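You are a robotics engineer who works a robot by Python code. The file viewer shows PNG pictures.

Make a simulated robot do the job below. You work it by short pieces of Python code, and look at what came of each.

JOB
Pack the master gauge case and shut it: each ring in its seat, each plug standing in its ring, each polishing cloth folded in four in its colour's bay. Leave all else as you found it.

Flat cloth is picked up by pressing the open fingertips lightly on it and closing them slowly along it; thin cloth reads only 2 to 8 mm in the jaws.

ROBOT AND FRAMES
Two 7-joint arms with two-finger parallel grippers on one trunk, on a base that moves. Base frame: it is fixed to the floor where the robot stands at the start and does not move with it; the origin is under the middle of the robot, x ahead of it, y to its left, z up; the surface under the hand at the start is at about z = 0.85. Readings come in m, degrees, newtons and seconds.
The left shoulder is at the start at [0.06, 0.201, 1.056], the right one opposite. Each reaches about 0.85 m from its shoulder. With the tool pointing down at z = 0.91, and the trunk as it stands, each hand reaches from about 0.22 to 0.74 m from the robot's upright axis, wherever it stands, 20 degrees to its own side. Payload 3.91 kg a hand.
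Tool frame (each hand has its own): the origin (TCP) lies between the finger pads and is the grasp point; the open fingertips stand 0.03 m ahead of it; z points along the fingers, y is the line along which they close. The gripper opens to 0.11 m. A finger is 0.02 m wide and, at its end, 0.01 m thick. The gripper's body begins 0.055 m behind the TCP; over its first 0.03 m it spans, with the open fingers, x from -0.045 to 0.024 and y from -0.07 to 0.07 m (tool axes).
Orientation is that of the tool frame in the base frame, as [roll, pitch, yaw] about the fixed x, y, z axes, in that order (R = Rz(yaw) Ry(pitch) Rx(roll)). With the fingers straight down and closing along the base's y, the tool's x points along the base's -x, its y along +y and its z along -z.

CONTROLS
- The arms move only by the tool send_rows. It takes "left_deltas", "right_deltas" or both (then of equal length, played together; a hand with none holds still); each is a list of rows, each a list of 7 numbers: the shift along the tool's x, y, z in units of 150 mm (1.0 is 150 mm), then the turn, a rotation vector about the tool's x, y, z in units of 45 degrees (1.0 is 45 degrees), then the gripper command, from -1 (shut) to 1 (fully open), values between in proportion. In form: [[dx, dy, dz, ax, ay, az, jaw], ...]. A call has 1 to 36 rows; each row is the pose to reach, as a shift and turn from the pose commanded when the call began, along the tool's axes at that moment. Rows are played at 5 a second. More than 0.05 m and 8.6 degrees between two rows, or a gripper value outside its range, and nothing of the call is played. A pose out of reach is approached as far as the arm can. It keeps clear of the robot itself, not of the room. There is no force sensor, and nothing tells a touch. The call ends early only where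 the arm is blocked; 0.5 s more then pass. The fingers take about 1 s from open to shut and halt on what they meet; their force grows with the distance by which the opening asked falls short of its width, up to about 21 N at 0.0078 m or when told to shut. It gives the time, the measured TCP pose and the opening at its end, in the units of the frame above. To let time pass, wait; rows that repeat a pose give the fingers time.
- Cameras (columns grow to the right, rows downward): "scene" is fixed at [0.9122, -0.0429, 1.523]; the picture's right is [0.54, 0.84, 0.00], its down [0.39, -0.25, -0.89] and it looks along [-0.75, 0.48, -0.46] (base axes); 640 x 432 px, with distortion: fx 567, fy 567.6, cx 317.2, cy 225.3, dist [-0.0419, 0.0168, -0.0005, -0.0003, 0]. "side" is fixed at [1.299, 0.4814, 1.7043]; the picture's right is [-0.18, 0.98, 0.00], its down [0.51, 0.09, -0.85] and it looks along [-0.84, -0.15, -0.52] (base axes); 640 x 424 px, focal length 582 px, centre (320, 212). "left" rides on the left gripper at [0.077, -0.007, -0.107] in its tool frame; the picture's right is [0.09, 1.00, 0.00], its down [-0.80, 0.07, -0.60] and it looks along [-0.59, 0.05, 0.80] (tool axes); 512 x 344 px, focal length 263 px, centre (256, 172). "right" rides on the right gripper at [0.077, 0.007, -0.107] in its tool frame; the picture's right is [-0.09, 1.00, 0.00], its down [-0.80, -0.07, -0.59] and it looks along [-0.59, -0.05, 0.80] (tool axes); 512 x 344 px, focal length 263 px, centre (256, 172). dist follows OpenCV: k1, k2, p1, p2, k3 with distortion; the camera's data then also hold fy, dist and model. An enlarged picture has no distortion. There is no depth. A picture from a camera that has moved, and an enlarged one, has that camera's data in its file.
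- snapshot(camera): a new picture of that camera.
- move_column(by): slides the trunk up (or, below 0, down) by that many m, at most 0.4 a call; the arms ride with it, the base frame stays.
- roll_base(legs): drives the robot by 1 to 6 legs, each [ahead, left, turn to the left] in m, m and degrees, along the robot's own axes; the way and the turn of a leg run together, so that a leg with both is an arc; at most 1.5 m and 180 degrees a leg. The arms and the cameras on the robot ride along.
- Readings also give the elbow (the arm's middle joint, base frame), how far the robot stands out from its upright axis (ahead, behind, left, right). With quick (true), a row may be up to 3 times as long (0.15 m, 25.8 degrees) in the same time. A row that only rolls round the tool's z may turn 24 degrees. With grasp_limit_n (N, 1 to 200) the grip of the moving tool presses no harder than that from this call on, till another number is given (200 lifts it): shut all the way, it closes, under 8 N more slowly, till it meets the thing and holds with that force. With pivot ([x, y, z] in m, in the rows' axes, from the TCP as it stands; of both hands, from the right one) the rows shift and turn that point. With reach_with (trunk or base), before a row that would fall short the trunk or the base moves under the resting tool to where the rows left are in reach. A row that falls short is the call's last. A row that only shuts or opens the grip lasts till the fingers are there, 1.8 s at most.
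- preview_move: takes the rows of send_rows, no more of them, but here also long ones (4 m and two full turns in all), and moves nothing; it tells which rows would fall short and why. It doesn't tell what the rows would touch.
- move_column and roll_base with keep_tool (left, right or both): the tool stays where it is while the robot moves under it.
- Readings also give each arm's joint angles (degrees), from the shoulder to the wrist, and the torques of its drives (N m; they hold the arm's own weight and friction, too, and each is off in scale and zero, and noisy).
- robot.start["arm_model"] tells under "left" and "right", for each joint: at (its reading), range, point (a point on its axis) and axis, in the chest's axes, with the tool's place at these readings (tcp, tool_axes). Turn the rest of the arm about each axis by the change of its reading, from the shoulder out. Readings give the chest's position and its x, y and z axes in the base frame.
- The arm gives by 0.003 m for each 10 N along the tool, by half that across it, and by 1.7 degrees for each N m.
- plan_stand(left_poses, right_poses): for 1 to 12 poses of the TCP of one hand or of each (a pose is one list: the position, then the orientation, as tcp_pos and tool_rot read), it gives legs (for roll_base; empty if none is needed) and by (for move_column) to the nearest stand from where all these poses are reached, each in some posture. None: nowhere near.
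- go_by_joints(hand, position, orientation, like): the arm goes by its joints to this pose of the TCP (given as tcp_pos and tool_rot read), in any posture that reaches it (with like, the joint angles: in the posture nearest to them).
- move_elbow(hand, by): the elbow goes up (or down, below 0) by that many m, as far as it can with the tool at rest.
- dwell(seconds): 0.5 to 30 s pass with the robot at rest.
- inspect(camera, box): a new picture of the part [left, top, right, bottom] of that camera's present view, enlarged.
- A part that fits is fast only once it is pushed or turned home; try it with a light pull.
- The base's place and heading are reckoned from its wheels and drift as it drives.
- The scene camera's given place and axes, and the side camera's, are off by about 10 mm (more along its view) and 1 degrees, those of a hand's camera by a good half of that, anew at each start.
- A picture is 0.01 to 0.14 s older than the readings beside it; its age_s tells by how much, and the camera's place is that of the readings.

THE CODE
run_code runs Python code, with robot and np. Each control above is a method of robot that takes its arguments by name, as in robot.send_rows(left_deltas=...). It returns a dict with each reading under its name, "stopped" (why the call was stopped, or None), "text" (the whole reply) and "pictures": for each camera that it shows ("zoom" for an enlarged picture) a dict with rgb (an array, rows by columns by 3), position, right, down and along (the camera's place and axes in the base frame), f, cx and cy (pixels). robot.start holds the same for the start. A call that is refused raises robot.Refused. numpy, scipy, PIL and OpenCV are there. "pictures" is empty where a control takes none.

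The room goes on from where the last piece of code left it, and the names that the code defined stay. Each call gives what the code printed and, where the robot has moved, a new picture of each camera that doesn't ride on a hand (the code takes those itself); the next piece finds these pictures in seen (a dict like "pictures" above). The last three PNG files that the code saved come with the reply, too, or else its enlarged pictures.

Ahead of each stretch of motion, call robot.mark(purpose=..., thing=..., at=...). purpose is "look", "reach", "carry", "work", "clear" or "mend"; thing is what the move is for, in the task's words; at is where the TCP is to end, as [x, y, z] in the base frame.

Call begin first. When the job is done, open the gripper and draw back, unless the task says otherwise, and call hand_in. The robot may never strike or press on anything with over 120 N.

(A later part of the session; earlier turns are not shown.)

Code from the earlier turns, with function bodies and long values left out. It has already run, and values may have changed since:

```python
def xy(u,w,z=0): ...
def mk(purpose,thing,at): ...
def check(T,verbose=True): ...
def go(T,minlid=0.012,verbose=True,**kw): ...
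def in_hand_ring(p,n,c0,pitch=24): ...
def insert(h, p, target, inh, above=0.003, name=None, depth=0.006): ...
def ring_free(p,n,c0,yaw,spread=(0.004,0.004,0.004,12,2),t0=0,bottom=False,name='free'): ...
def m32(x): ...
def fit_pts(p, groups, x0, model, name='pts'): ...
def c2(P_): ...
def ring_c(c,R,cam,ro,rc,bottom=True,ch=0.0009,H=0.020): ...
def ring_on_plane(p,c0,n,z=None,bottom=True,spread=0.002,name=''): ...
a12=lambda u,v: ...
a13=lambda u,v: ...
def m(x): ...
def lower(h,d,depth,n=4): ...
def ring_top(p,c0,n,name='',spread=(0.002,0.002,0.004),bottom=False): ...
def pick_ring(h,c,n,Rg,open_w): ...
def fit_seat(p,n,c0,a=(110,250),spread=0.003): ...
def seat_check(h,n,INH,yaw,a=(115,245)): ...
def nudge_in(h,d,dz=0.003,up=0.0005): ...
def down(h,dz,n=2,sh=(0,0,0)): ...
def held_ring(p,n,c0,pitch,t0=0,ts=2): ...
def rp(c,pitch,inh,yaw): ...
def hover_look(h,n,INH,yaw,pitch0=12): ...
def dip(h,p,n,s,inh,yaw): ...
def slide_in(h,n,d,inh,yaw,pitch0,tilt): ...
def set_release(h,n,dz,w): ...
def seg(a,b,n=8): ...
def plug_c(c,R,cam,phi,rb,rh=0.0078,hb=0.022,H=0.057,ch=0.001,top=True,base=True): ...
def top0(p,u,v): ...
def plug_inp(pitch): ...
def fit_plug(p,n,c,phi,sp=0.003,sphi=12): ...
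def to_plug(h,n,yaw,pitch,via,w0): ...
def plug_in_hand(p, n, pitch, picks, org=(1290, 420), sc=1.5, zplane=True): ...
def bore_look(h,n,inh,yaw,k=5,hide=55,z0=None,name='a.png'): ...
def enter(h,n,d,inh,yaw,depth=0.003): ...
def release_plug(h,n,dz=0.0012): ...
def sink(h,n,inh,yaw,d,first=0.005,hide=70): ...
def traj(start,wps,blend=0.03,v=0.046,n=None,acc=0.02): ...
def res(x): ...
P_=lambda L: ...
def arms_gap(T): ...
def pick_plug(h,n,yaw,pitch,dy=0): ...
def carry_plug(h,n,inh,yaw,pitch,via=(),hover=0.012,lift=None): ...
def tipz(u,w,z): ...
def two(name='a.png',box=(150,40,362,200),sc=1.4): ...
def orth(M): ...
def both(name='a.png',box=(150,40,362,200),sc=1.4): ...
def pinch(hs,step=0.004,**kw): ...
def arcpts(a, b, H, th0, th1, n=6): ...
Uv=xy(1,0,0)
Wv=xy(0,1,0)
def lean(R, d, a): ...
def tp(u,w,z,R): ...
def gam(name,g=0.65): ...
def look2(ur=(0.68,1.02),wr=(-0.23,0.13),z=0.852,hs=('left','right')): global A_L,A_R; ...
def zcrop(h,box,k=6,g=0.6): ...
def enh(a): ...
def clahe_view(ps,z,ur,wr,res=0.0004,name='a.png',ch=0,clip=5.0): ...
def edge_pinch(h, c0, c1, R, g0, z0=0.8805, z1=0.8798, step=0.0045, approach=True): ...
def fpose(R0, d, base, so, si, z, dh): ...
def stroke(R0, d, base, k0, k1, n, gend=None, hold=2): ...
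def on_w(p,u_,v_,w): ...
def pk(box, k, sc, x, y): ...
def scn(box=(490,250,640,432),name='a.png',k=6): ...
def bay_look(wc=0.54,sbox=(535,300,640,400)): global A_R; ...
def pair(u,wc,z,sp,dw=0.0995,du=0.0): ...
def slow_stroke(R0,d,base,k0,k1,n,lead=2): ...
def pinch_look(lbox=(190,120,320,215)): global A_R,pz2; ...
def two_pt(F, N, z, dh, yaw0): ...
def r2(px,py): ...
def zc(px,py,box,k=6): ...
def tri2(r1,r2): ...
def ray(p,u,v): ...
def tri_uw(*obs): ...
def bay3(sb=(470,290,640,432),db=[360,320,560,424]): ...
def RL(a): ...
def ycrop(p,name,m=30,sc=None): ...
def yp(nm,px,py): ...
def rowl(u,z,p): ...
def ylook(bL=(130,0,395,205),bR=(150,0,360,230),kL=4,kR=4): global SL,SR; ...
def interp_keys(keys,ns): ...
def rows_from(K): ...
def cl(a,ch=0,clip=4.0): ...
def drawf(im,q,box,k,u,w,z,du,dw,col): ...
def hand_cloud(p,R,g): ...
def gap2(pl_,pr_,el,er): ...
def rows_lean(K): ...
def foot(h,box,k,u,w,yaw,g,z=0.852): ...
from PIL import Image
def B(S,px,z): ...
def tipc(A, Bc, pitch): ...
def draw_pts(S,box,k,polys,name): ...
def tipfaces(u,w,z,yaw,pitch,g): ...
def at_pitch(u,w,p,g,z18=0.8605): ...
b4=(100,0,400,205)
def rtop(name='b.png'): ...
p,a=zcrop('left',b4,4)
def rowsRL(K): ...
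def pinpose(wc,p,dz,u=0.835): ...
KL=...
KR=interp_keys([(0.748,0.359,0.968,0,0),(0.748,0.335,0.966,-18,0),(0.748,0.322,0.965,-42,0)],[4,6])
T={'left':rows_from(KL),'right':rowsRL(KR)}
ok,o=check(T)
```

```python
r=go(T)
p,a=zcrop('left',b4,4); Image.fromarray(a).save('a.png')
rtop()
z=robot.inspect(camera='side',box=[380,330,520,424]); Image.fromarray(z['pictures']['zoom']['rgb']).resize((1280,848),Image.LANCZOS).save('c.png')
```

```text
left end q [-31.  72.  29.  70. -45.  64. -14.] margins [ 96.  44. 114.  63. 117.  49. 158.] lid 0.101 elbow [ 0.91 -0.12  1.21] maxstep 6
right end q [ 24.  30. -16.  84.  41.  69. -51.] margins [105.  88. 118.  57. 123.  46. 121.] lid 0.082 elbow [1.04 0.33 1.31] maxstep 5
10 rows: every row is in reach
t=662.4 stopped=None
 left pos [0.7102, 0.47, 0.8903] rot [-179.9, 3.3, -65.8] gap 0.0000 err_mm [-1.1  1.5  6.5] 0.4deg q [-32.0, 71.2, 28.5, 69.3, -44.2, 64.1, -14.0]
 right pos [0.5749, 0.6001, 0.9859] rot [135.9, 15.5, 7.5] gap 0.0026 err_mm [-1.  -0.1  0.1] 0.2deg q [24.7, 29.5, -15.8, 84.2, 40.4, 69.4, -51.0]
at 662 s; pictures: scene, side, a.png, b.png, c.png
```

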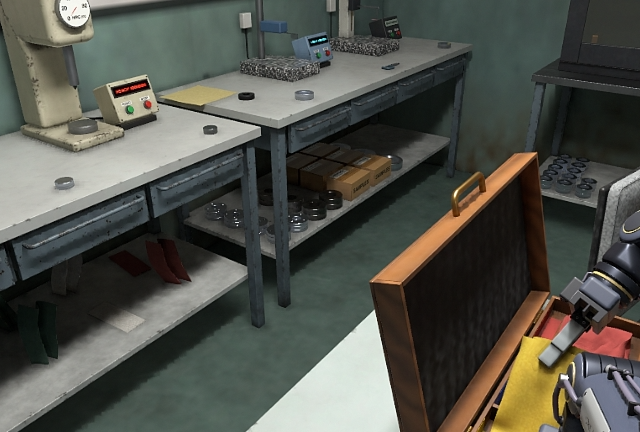

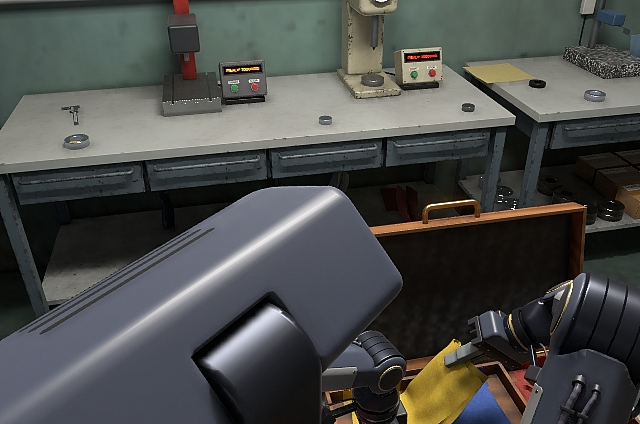

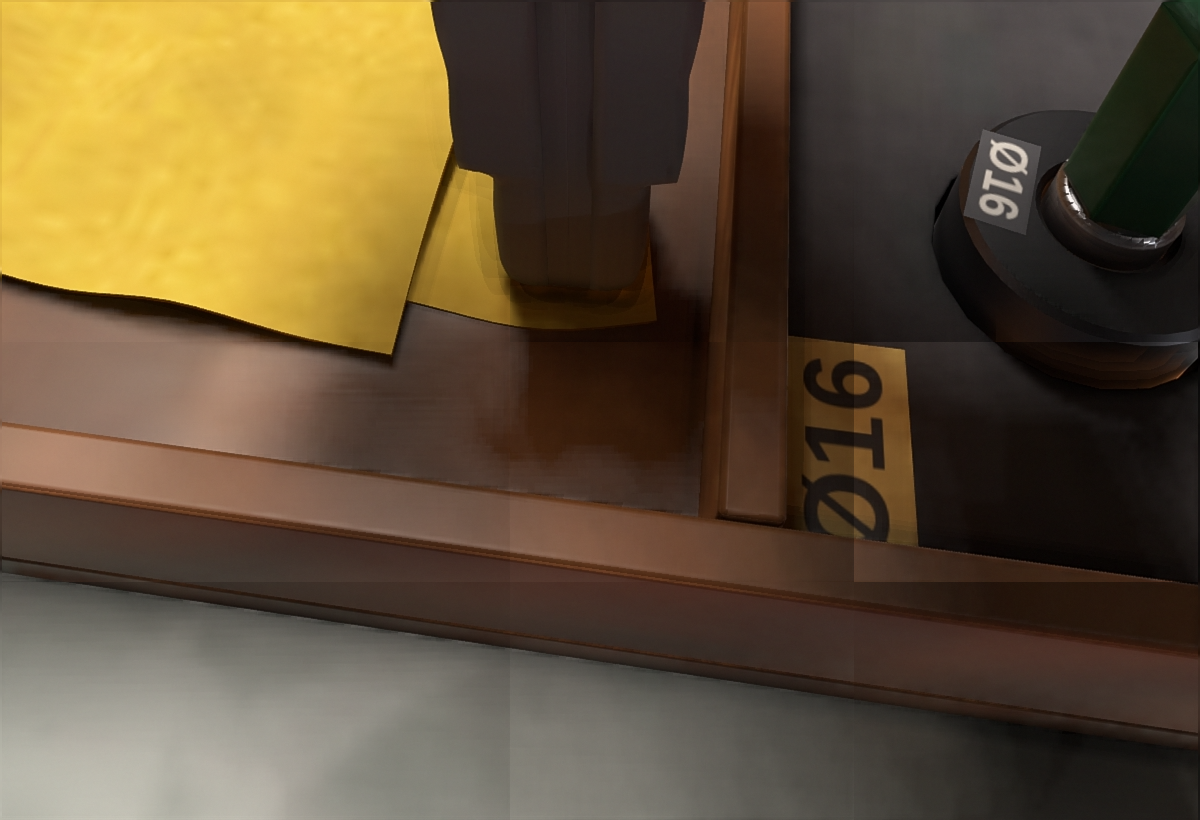

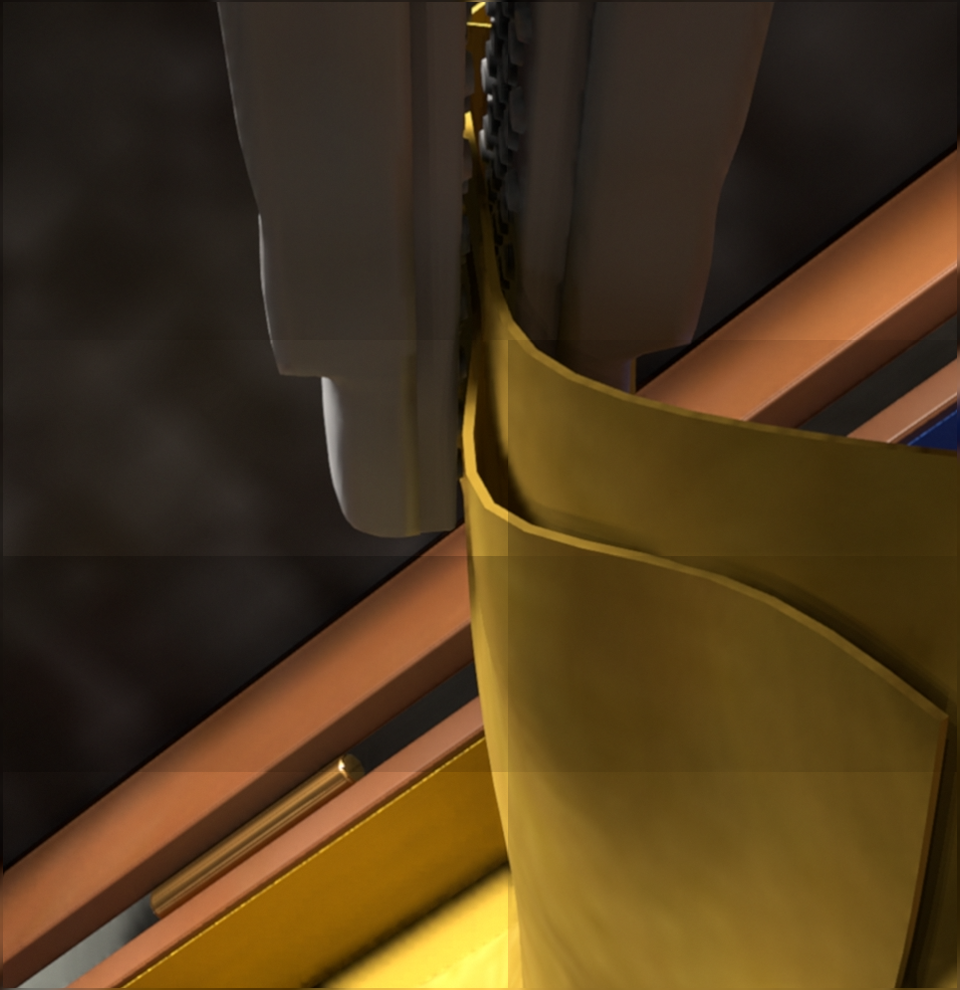

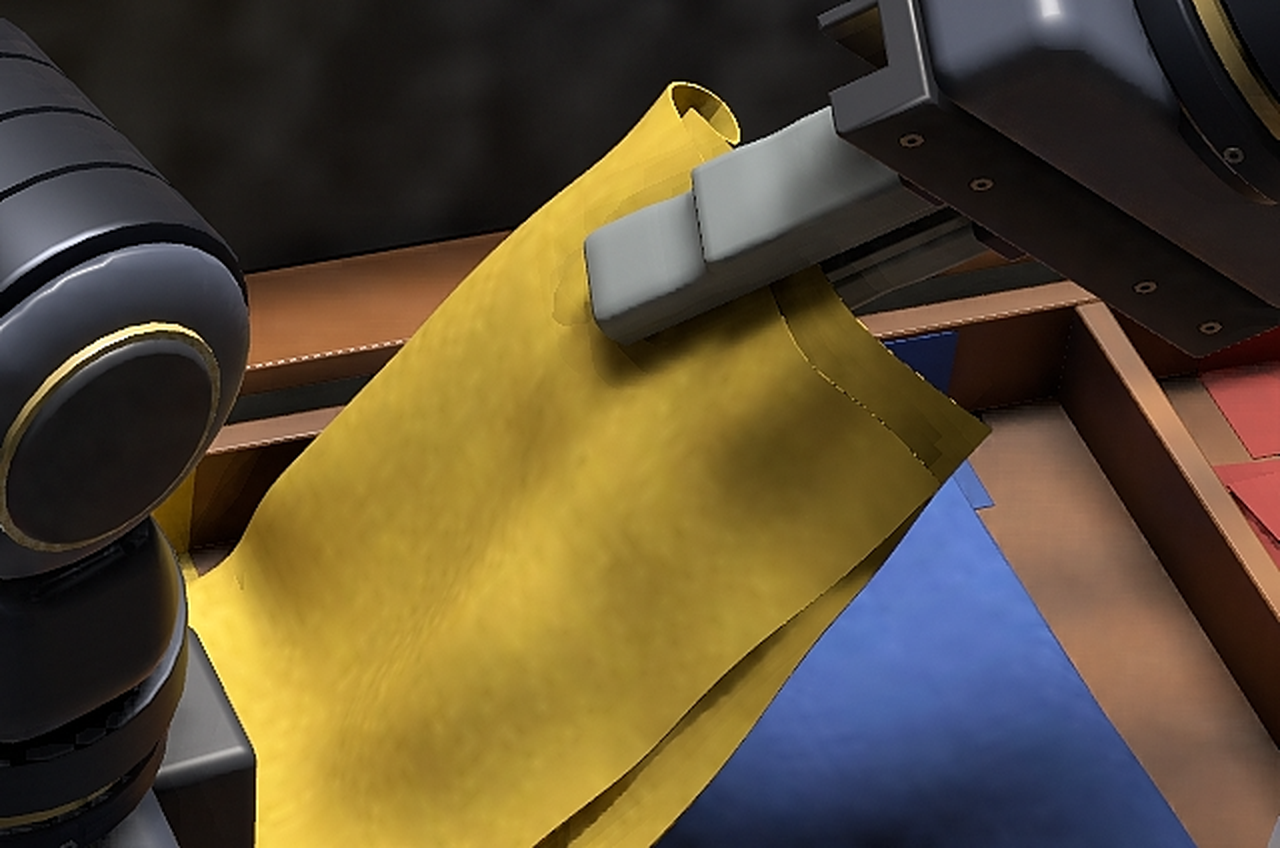

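```python
KR=[(0.748,0.322+0.8*d_,0.965+0.6*d_,-42,0) for d_ in (0.005,0.010,0.014,0.018,0.022)]
T={'right':rowsRL(KR)}
r=go(T,grasp_limit_n=1.0)
def look3():
    p,a=zcrop('left',b4,4); Image.fromarray(a).save('a.png')
    rtop()
    z=robot.inspect(camera='side',box=[390,320,530,414]); Image.fromarray(z['pictures']['zoom']['rgb']).resize((1280,848),Image.LANCZOS).save('c.png')
look3()
```

```text
right end q [ 25.  30. -16.  80.  40.  73. -49.] margins [104.  88. 131.  69. 124.  42. 122.] lid 0.083 elbow [1.05 0.33 1.3 ] maxstep 1
5 rows: every row is in reach
t=664.0 stopped=None
 right pos [0.5689, 0.6169, 0.9991] rot [136.0, 15.5, 7.6] gap 0.0026 err_mm [-0.4  0.4  0.1] 0.1deg q [25.9, 29.5, -16.2, 80.8, 39.6, 72.9, -49.9]
at 664 s; pictures: scene, side, a.png, b.png, c.png
```

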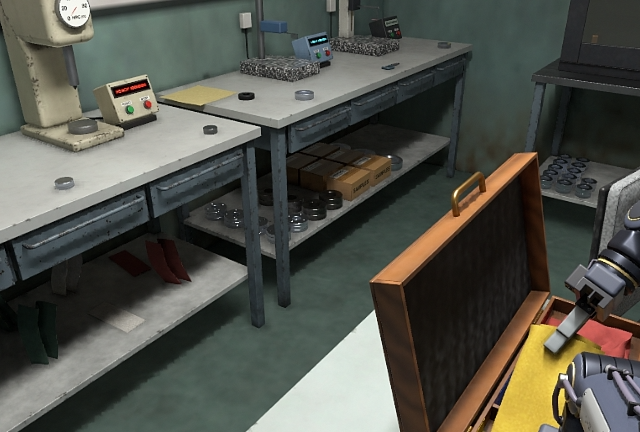

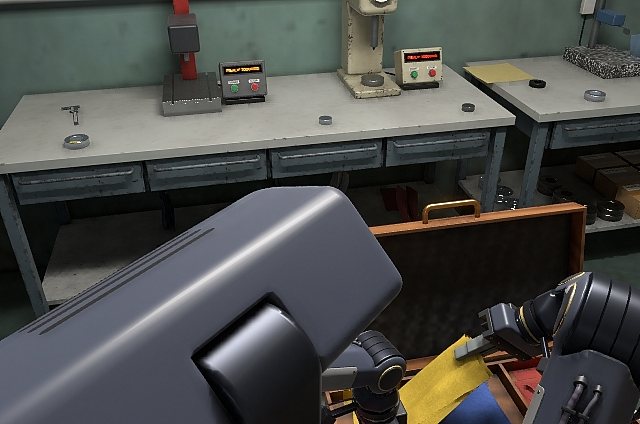

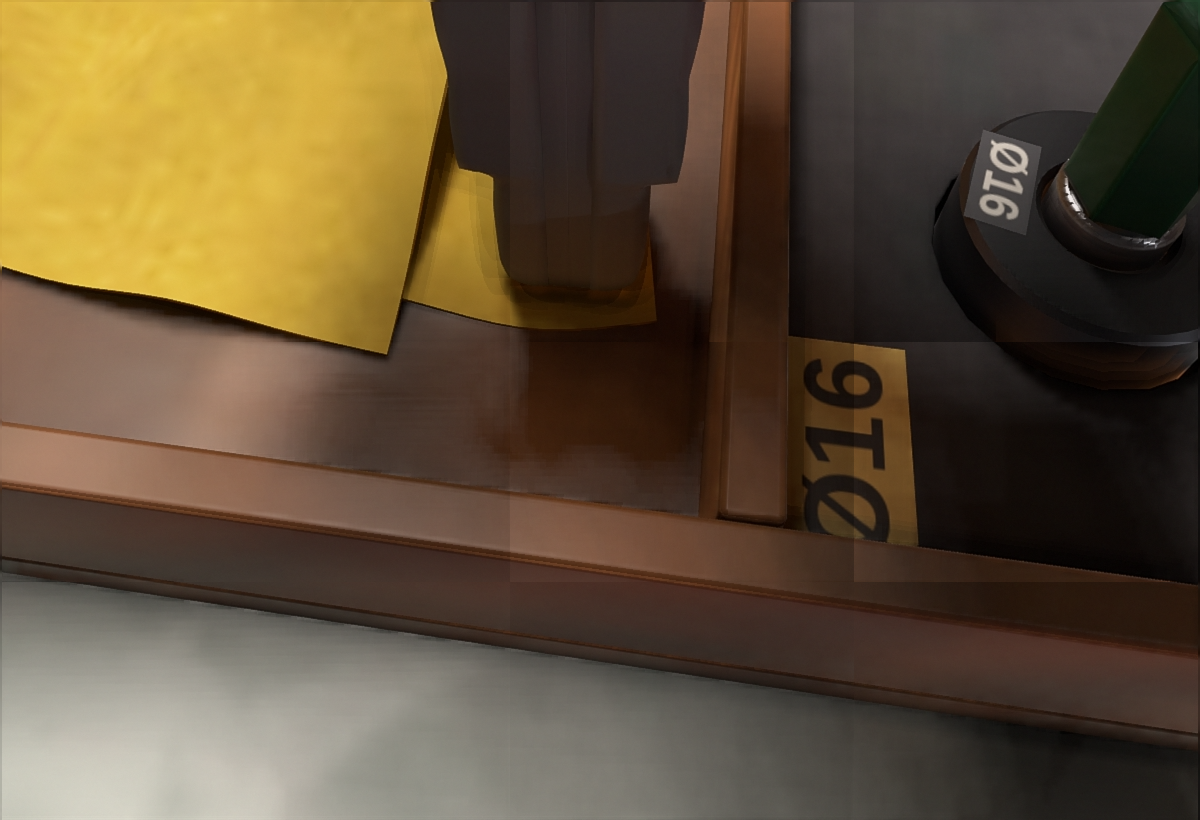

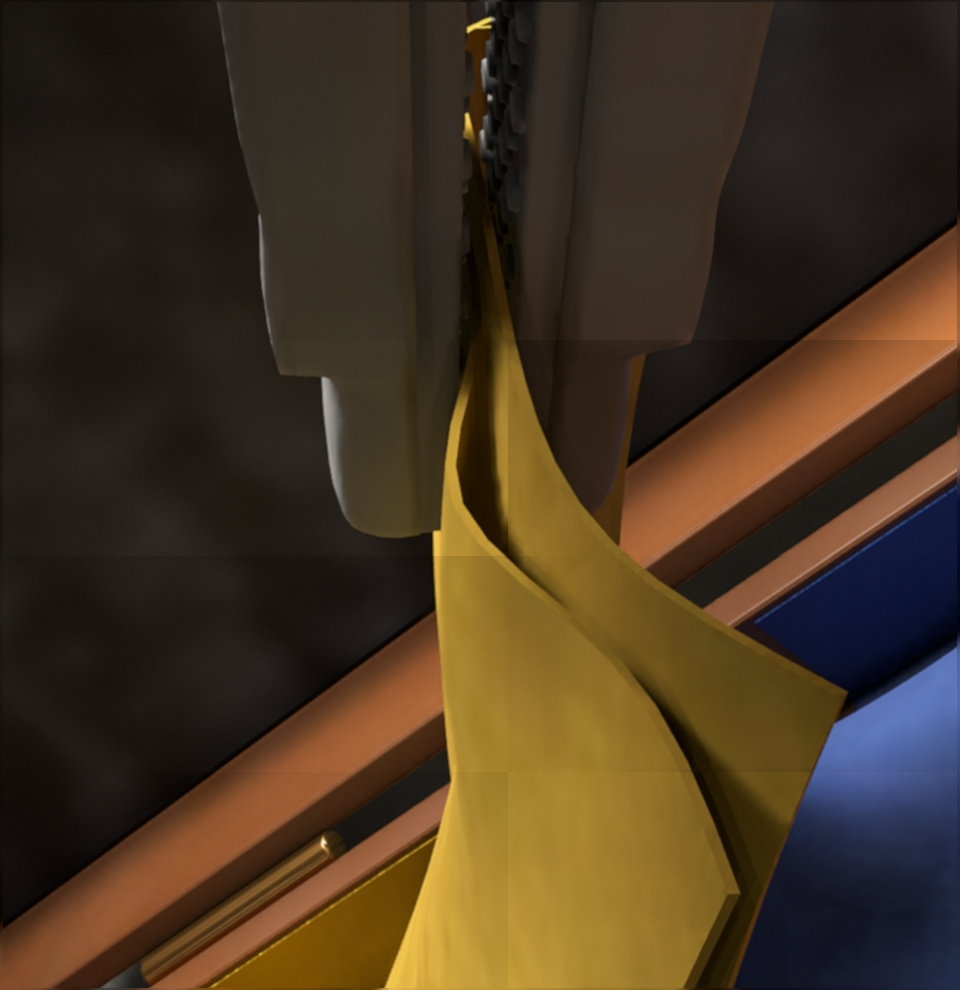

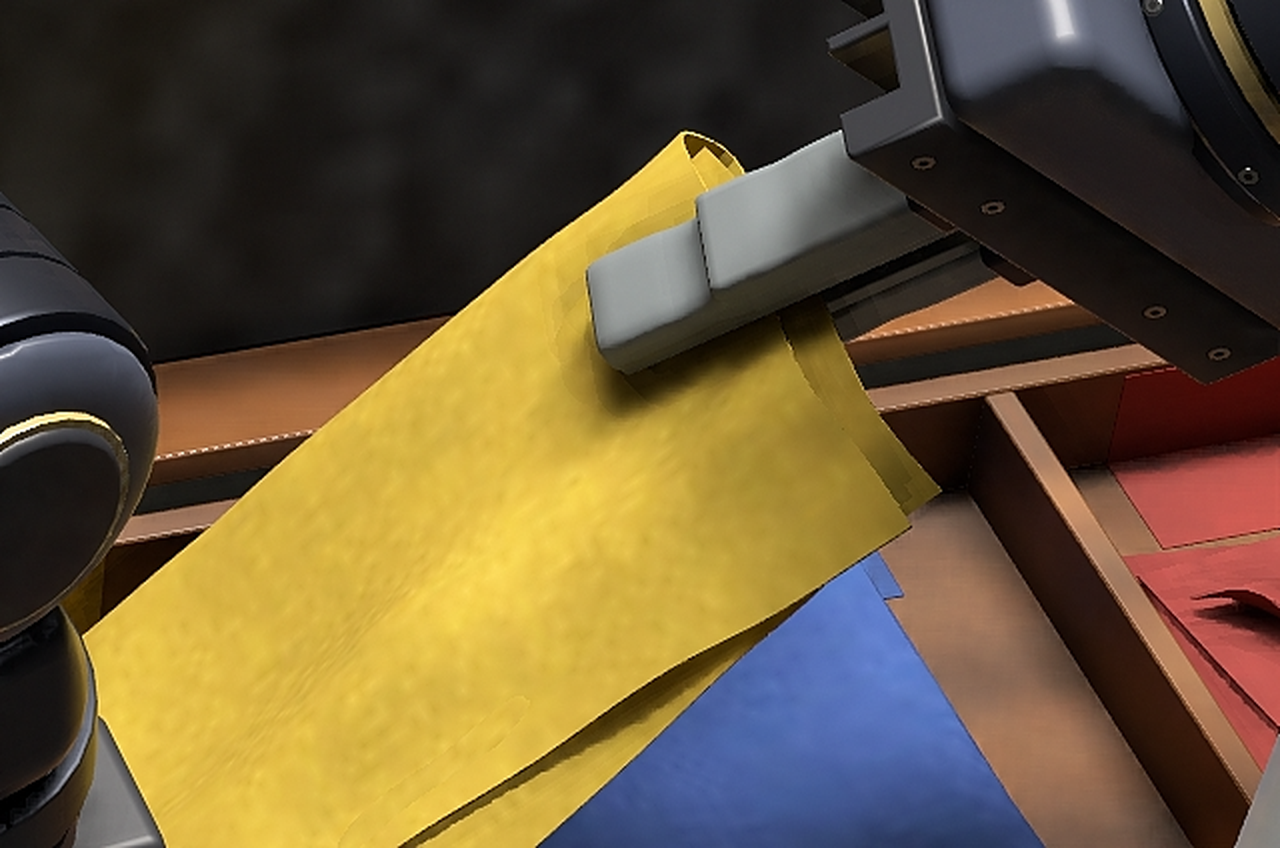

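```python
KR=[(0.748,0.322+0.8*d_,0.965+0.6*d_,-42,0) for d_ in (0.0245,0.027,0.0295,0.032)]
T={'right':rowsRL(KR)}
r=go(T)
look3()
```

```text
right end q [ 26.  30. -16.  79.  39.  74. -49.] margins [103.  88. 131.  72. 125.  41. 123.] lid 0.086 elbow [1.05 0.33 1.3 ] maxstep 0
4 rows: every row is in reach
t=665.5 stopped=None
 right pos [0.5656, 0.6244, 1.0055] rot [136.0, 15.5, 7.6] gap 0.0026 err_mm [-0.7  0.5  0.5] 0.1deg q [26.4, 29.5, -16.3, 78.9, 39.3, 74.6, -49.3]
at 665 s; pictures: scene, side, a.png, b.png, c.png
```

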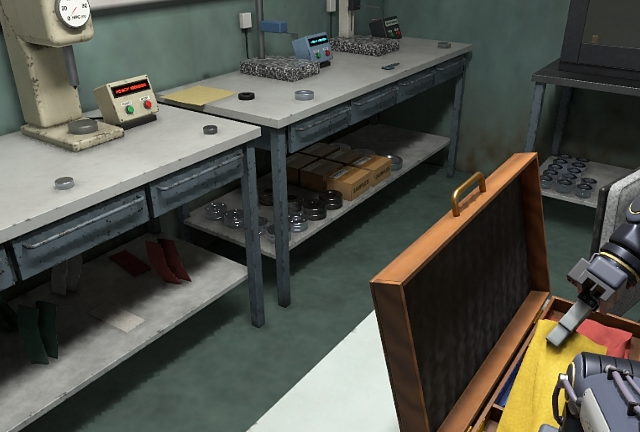

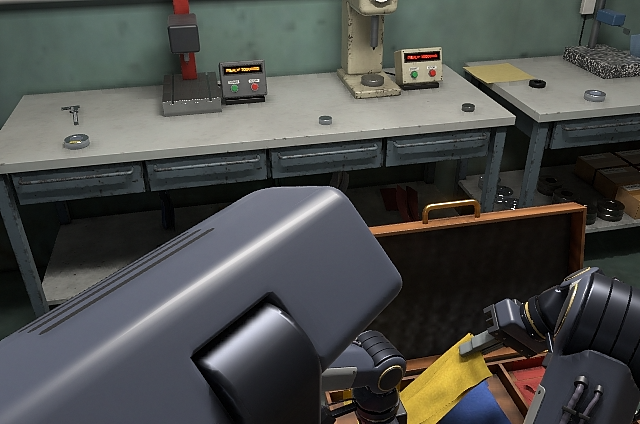

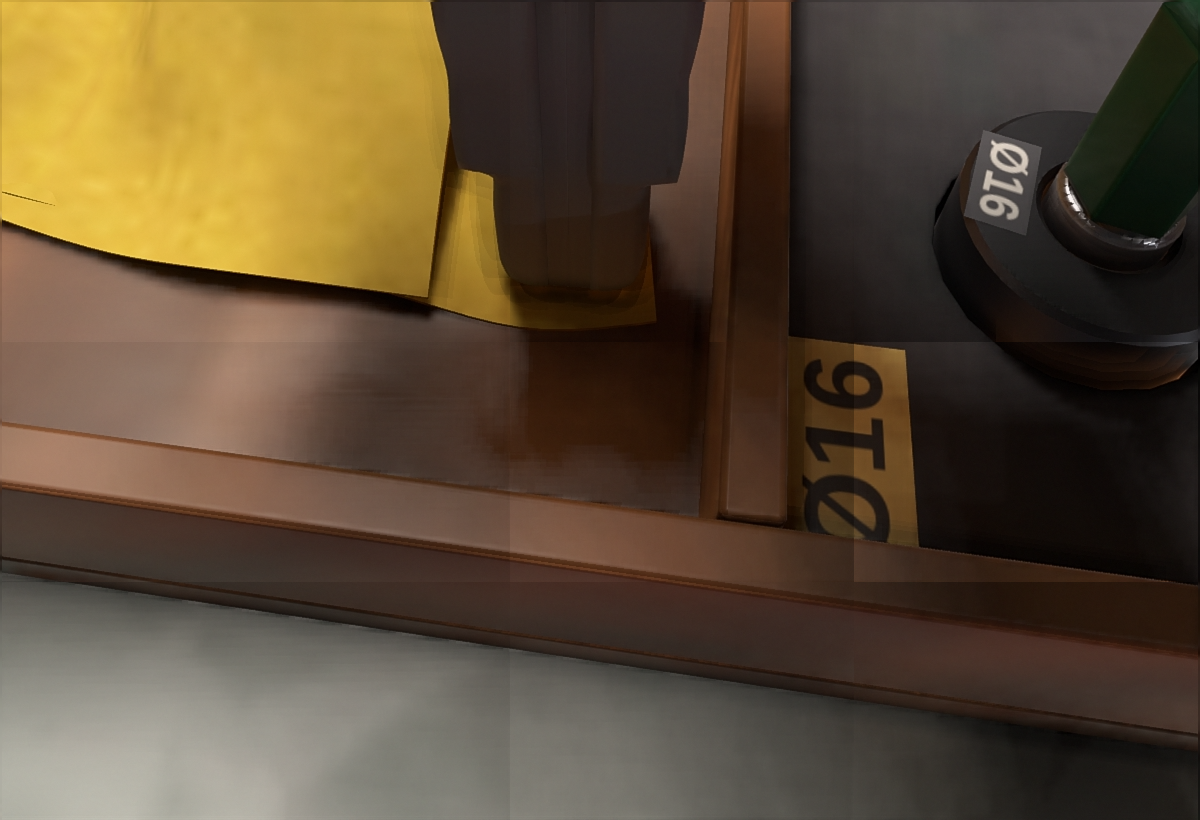

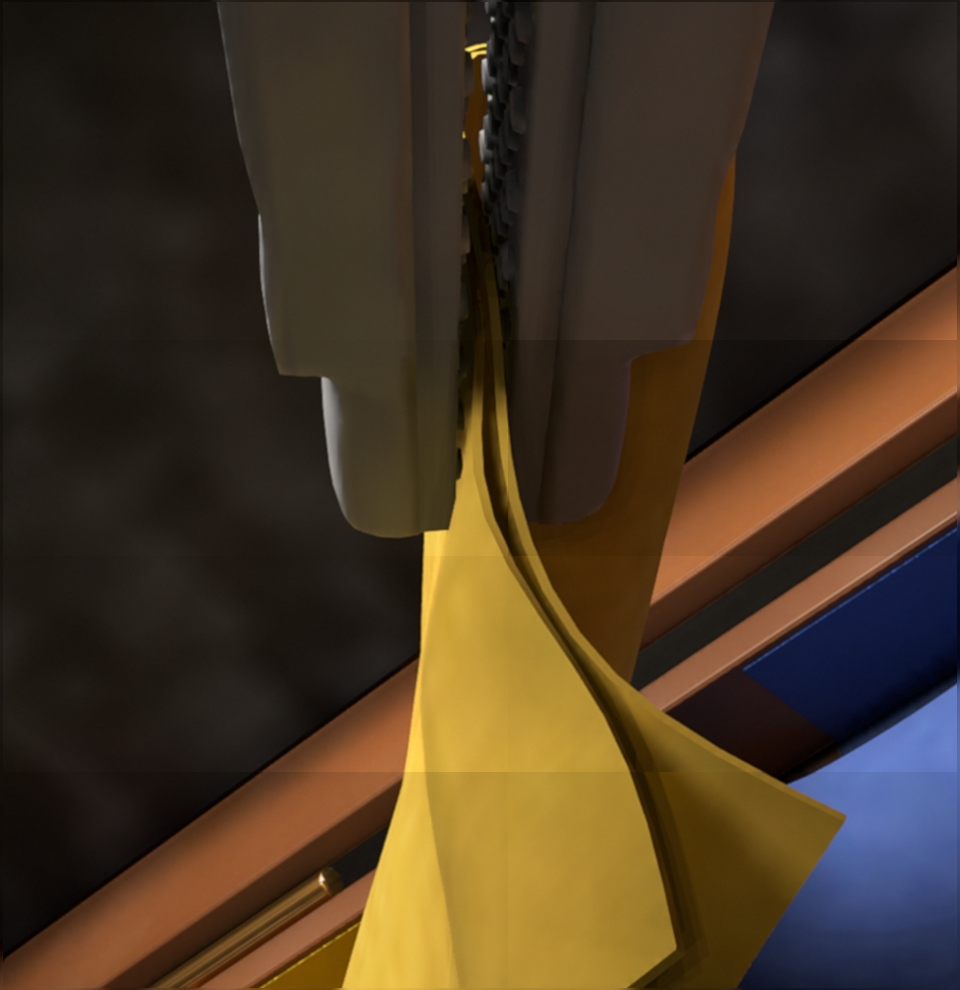

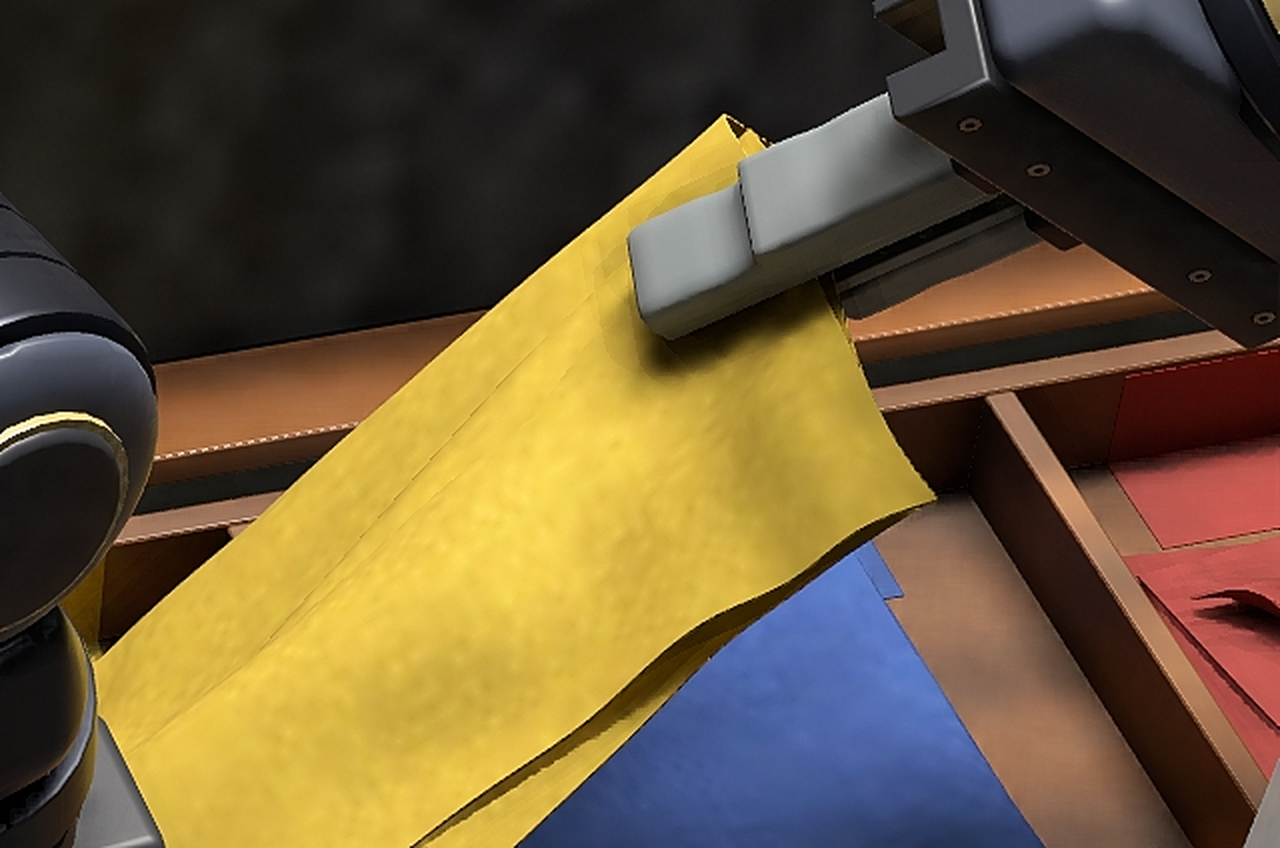

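```python
KR=[(0.748,0.322+0.8*d_,0.965+0.6*d_,-42,0) for d_ in (0.0335,0.035)]
r=go({'right':rowsRL(KR)},verbose=False)
KR=interp_keys([(0.748,0.35,0.986,-42,0),(0.748,0.335,0.975,-34,0),(0.749,0.315,0.966,-14,0),(0.75,0.303,0.963,0,0)],[3,4,4])
KL=[pinpose(0.160,3,0.0065)]*3+[pinpose(0.160,3,0.002),(0.835,0.168,0.868,92,5,0)]+list(interp_keys([(0.835,0.168,0.868,92,5,0),(0.828,0.155,0.90,95,12,0),(0.81,0.13,0.93,105,16,0)],[3,3]))
T={'left':rows_from(KL),'right':rowsRL(KR)}
print(len(KL),len(KR),arms_gap(T))
r=go(T,grasp_limit_n=200)
p,a=zcrop('left',b4,4); Image.fromarray(a).save('a.png')
sL=robot.snapshot(camera='left')['pictures']['left']; sL['cam']='left'
rtop()
z=robot.inspect(camera='side',box=[330,320,490,424]); Image.fromarray(z['pictures']['zoom']['rgb']).resize((1280,848),Image.LANCZOS).save('c.png')
```

```text
t=666.1 stopped=None
 right pos [0.5649, 0.6265, 1.0062] rot [136.0, 15.5, 7.6] gap 0.0026 err_mm [-0.5  0.4 -0.6] 0.1deg q [26.6, 29.7, -16.4, 78.4, 39.3, 75.1, -49.2]
11 11 0.071048770929271
left end q [-22.  56.  31.  83. -41.  53.  -6.] margins [ 97.  46. 115.  67. 120.  51. 158.] lid 0.098 elbow [ 0.93 -0.21  1.27] maxstep 3
right end q [-12.  20. -32. 102.  -3.  35. -19.] margins [104.  89. 115.  50. 126.  43. 123.] lid 0.085 elbow [1.08 0.25 1.36] maxstep 6
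11 rows: every row is in reach
t=669.1 stopped=None
 left pos [0.7088, 0.4176, 0.9597] rot [179.8, 15.9, -53.1] gap 0.0000 err_mm [1.5 0.2 0.9] 0.2deg q [-22.1, 55.7, 31.4, 83.9, -41.9, 52.4, -5.1]
 right pos [0.5914, 0.5662, 0.9933] rot [-179.9, 20.9, 22.1] gap 0.0022 err_mm [-0.5  0.3  2.3] 0.2deg q [-13.4, 19.8, -33.4, 102.5, -1.8, 34.6, -19.9]
at 669 s; pictures: scene, side, a.png, b.png, c.png
```

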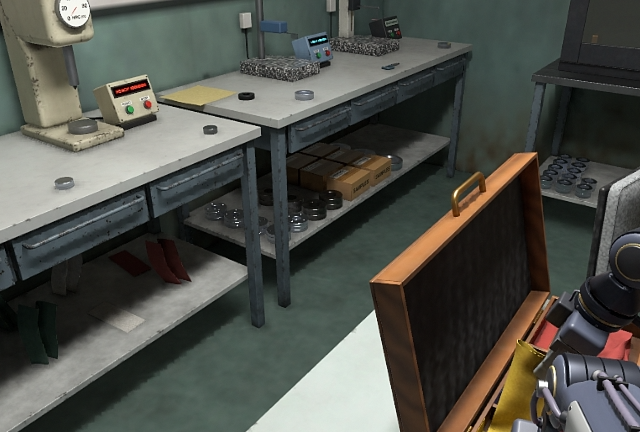

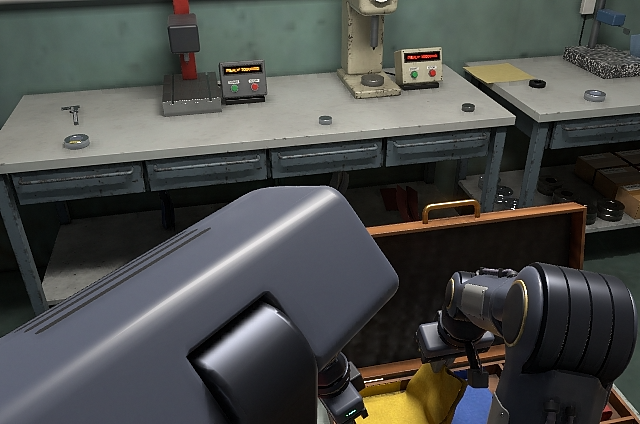

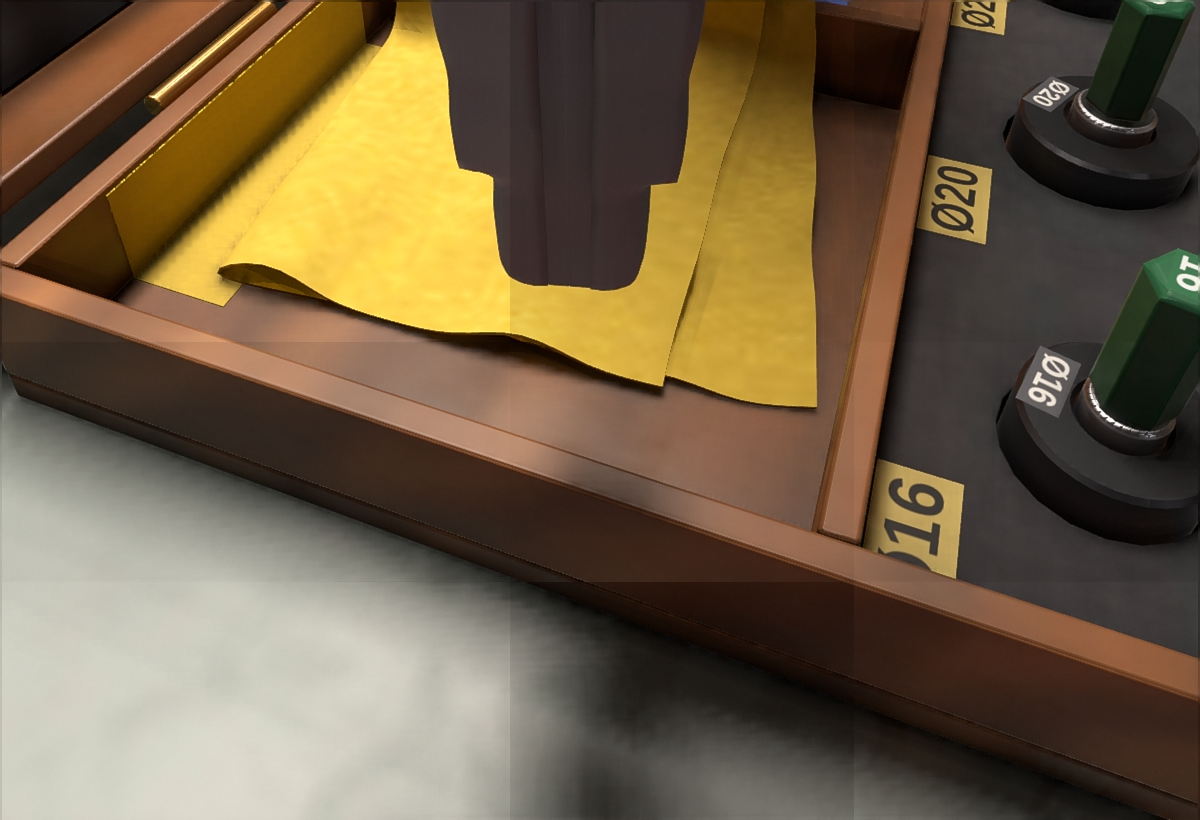

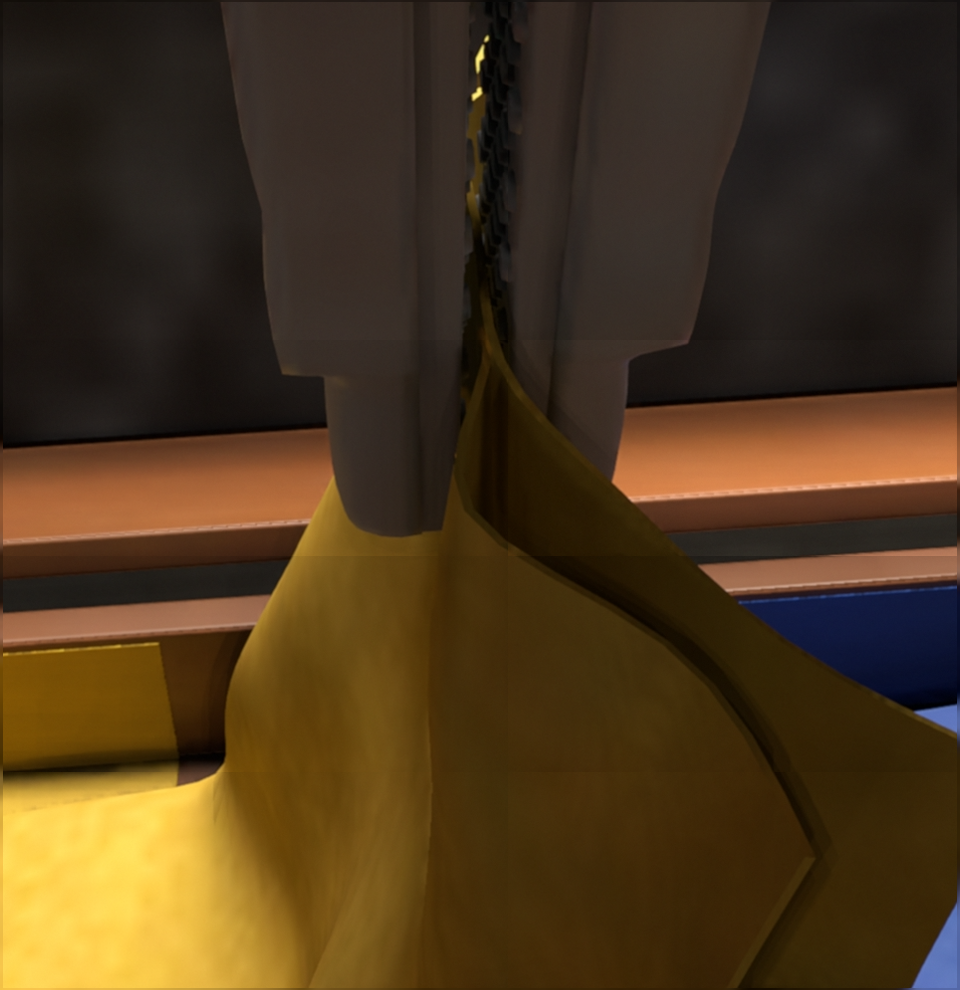

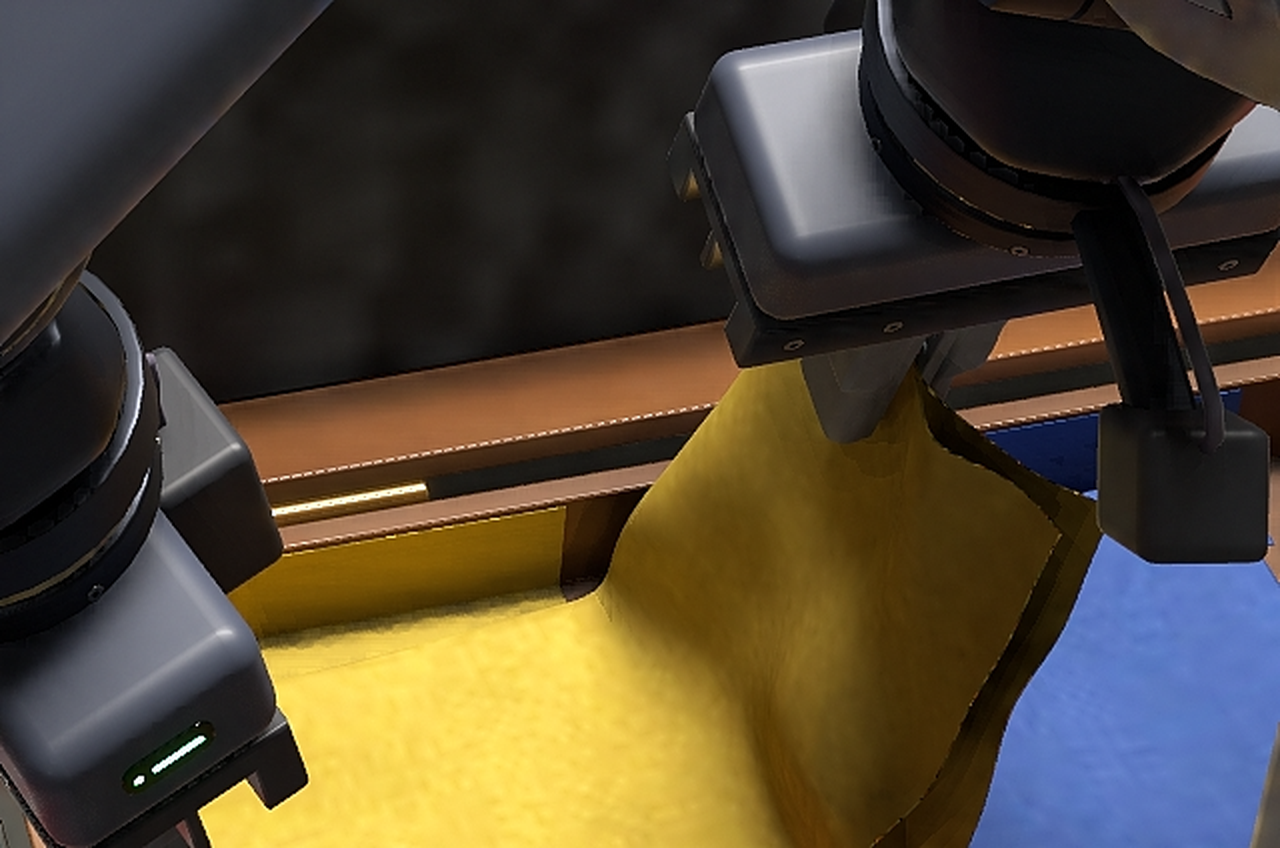

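```python
for nm,px,z in [('R corner',(816,407),0.860),('L corner',(663,386),0.861),('spine end',(218,271),0.863),('end mid',(420,328),0.860),('R edge',(815,160),0.86),('L edge',(718,180),0.861),('spine mid',(385,50),0.865),('div floor near',(900,108),0.857),('div floor far',(368,42),0.857)]:
    print(nm,B(sL,zc(*px,b4,4),z))
p,a=zcrop('left',(120,100,400,260),4); Image.fromarray(a).save('a.png')
sR=robot.snapshot(camera='right')['pictures']['right']; sR['cam']='right'
Image.fromarray(sR['rgb'][::-1,::-1]).resize((1024,688),Image.LANCZOS).save('b.png')
```

```text
R corner [0.8504 0.1671 0.86  ]
L corner [0.8193 0.1603 0.861 ]
spine end [0.7147 0.1544 0.863 ]
end mid [0.7642 0.1576 0.86  ]
R edge [0.8365 0.2493 0.86  ]
L edge [0.8142 0.2303 0.861 ]
spine mid [0.7078 0.2486 0.865 ]
div floor near [0.8557 0.2868 0.857 ]
div floor far [0.6942 0.2615 0.857 ]
at 669 s; pictures: a.png, b.png
```

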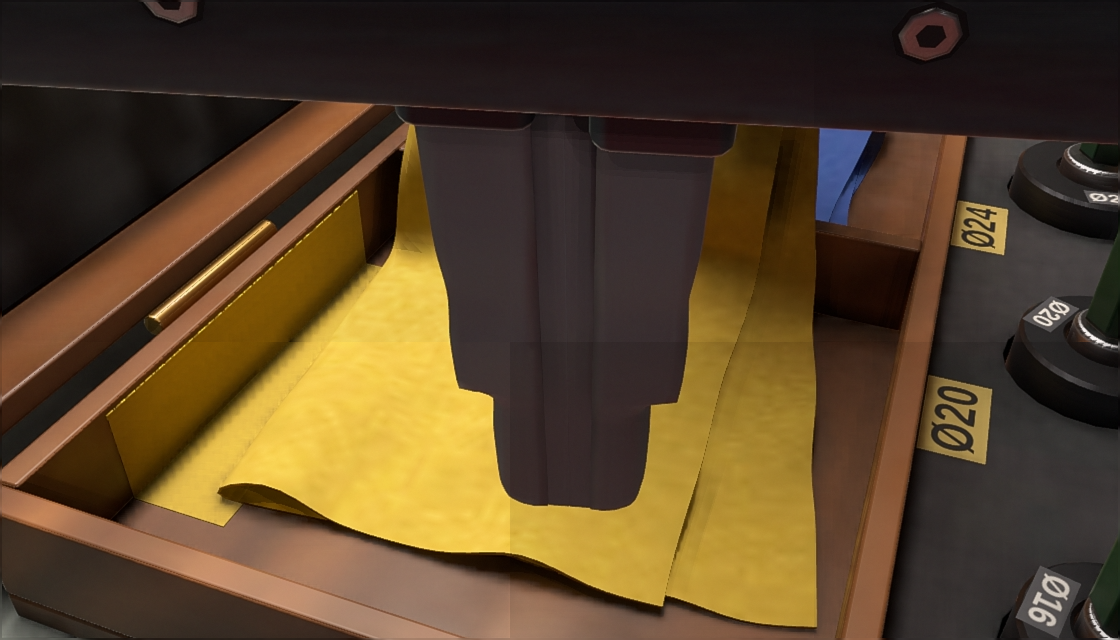

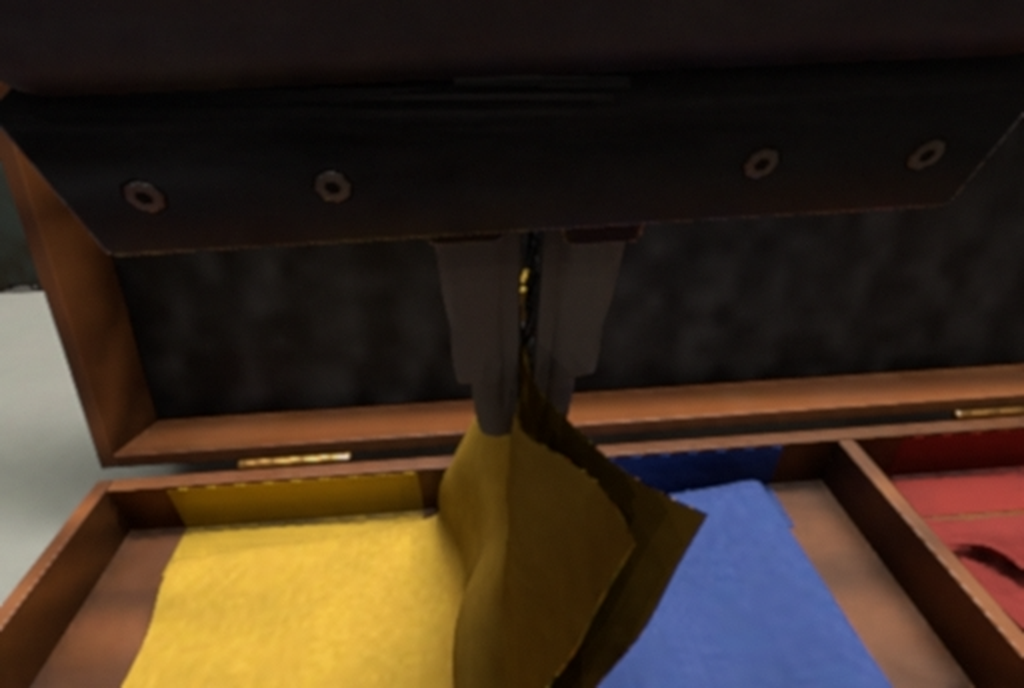

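```python
mk('mend','yellow cloth',xy(0.775,0.152,0.891))
KL=list(interp_keys([(0.81,0.13,0.93,105,16,0),(0.788,0.168,0.895,94,15,0),(0.781,0.179,0.872,90,15,0),(0.781,0.179,0.8618,90,15,0)],[3,2,2]))
n0=len(KL)
ss=(0.2,0.5,0.8,1.0)
KL+=[(0.781-0.006*s,0.179-0.019*s,0.8618,90,15,0) for s in ss]
KR=[(0.75,0.303,0.963,0,0)]*n0+[(0.75,0.303-0.019*s,0.963,0,0) for s in ss]
T={'left':rows_from(KL),'right':rowsRL(KR)}
print(arms_gap(T)); r=go(T,verbose=False)
mk('clear','yellow cloth',xy(0.79,-0.2,1.04))
KL=interp_keys([(0.775,0.160,0.8618,90,15,0),(0.775,0.158,0.88,90,15,0),(0.778,0.13,0.93,90,19,0.01),(0.785,-0.02,1.0,90,31,0.06),(0.79,-0.18,1.03,90,40,0.10)],[2,3,5,5])
T={'left':rows_from(KL)}
r=go(T)
p,a=zcrop('left',(180,60,360,200),6); Image.fromarray(a).save('a.png')
scn((470,310,640,432),'b.png',6)
z=robot.inspect(camera='side',box=[320,320,480,424]); Image.fromarray(z['pictures']['zoom']['rgb']).resize((1280,848),Image.LANCZOS).save('c.png')
sR=robot.snapshot(camera='right')['pictures']['right']; sR['cam']='right'
sL=robot.snapshot(camera='left')['pictures']['left']; sL['cam']='left'
```

```text
0.04291461361759311
t=671.7 stopped=None
 left pos [0.6609, 0.4304, 0.8912] rot [-180.0, 15.2, -68.1] gap 0.0000 err_mm [-0.6 -1.1  0.4] 0.2deg q [-21.1, 70.4, 32.4, 69.4, -43.7, 55.3, -25.5]
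 right pos [0.5992, 0.5477, 0.9912] rot [-179.9, 20.9, 22.1] gap 0.0022 err_mm [ 0.2 -0.6  0.2] 0.2deg q [-16.8, 19.8, -34.2, 104.2, -3.5, 33.7, -16.0]
left end q [ 52.  35.  68.  97. -14.  64. -73.] margins [ 77.  48.  79.  53. 121.  51.  99.] lid 0.046 elbow [ 1.06 -0.48  1.26] maxstep 8
15 rows: every row is in reach
t=676.0 stopped=None
 left pos [0.8069, 0.1091, 1.0534] rot [-179.6, 40.0, -67.5] gap 0.0998 err_mm [-0.2 -2.1  0.4] 0.4deg q [53.1, 36.1, 69.9, 97.4, -15.9, 64.1, -71.1]
at 676 s; pictures: scene, side, a.png, b.png, c.png
```

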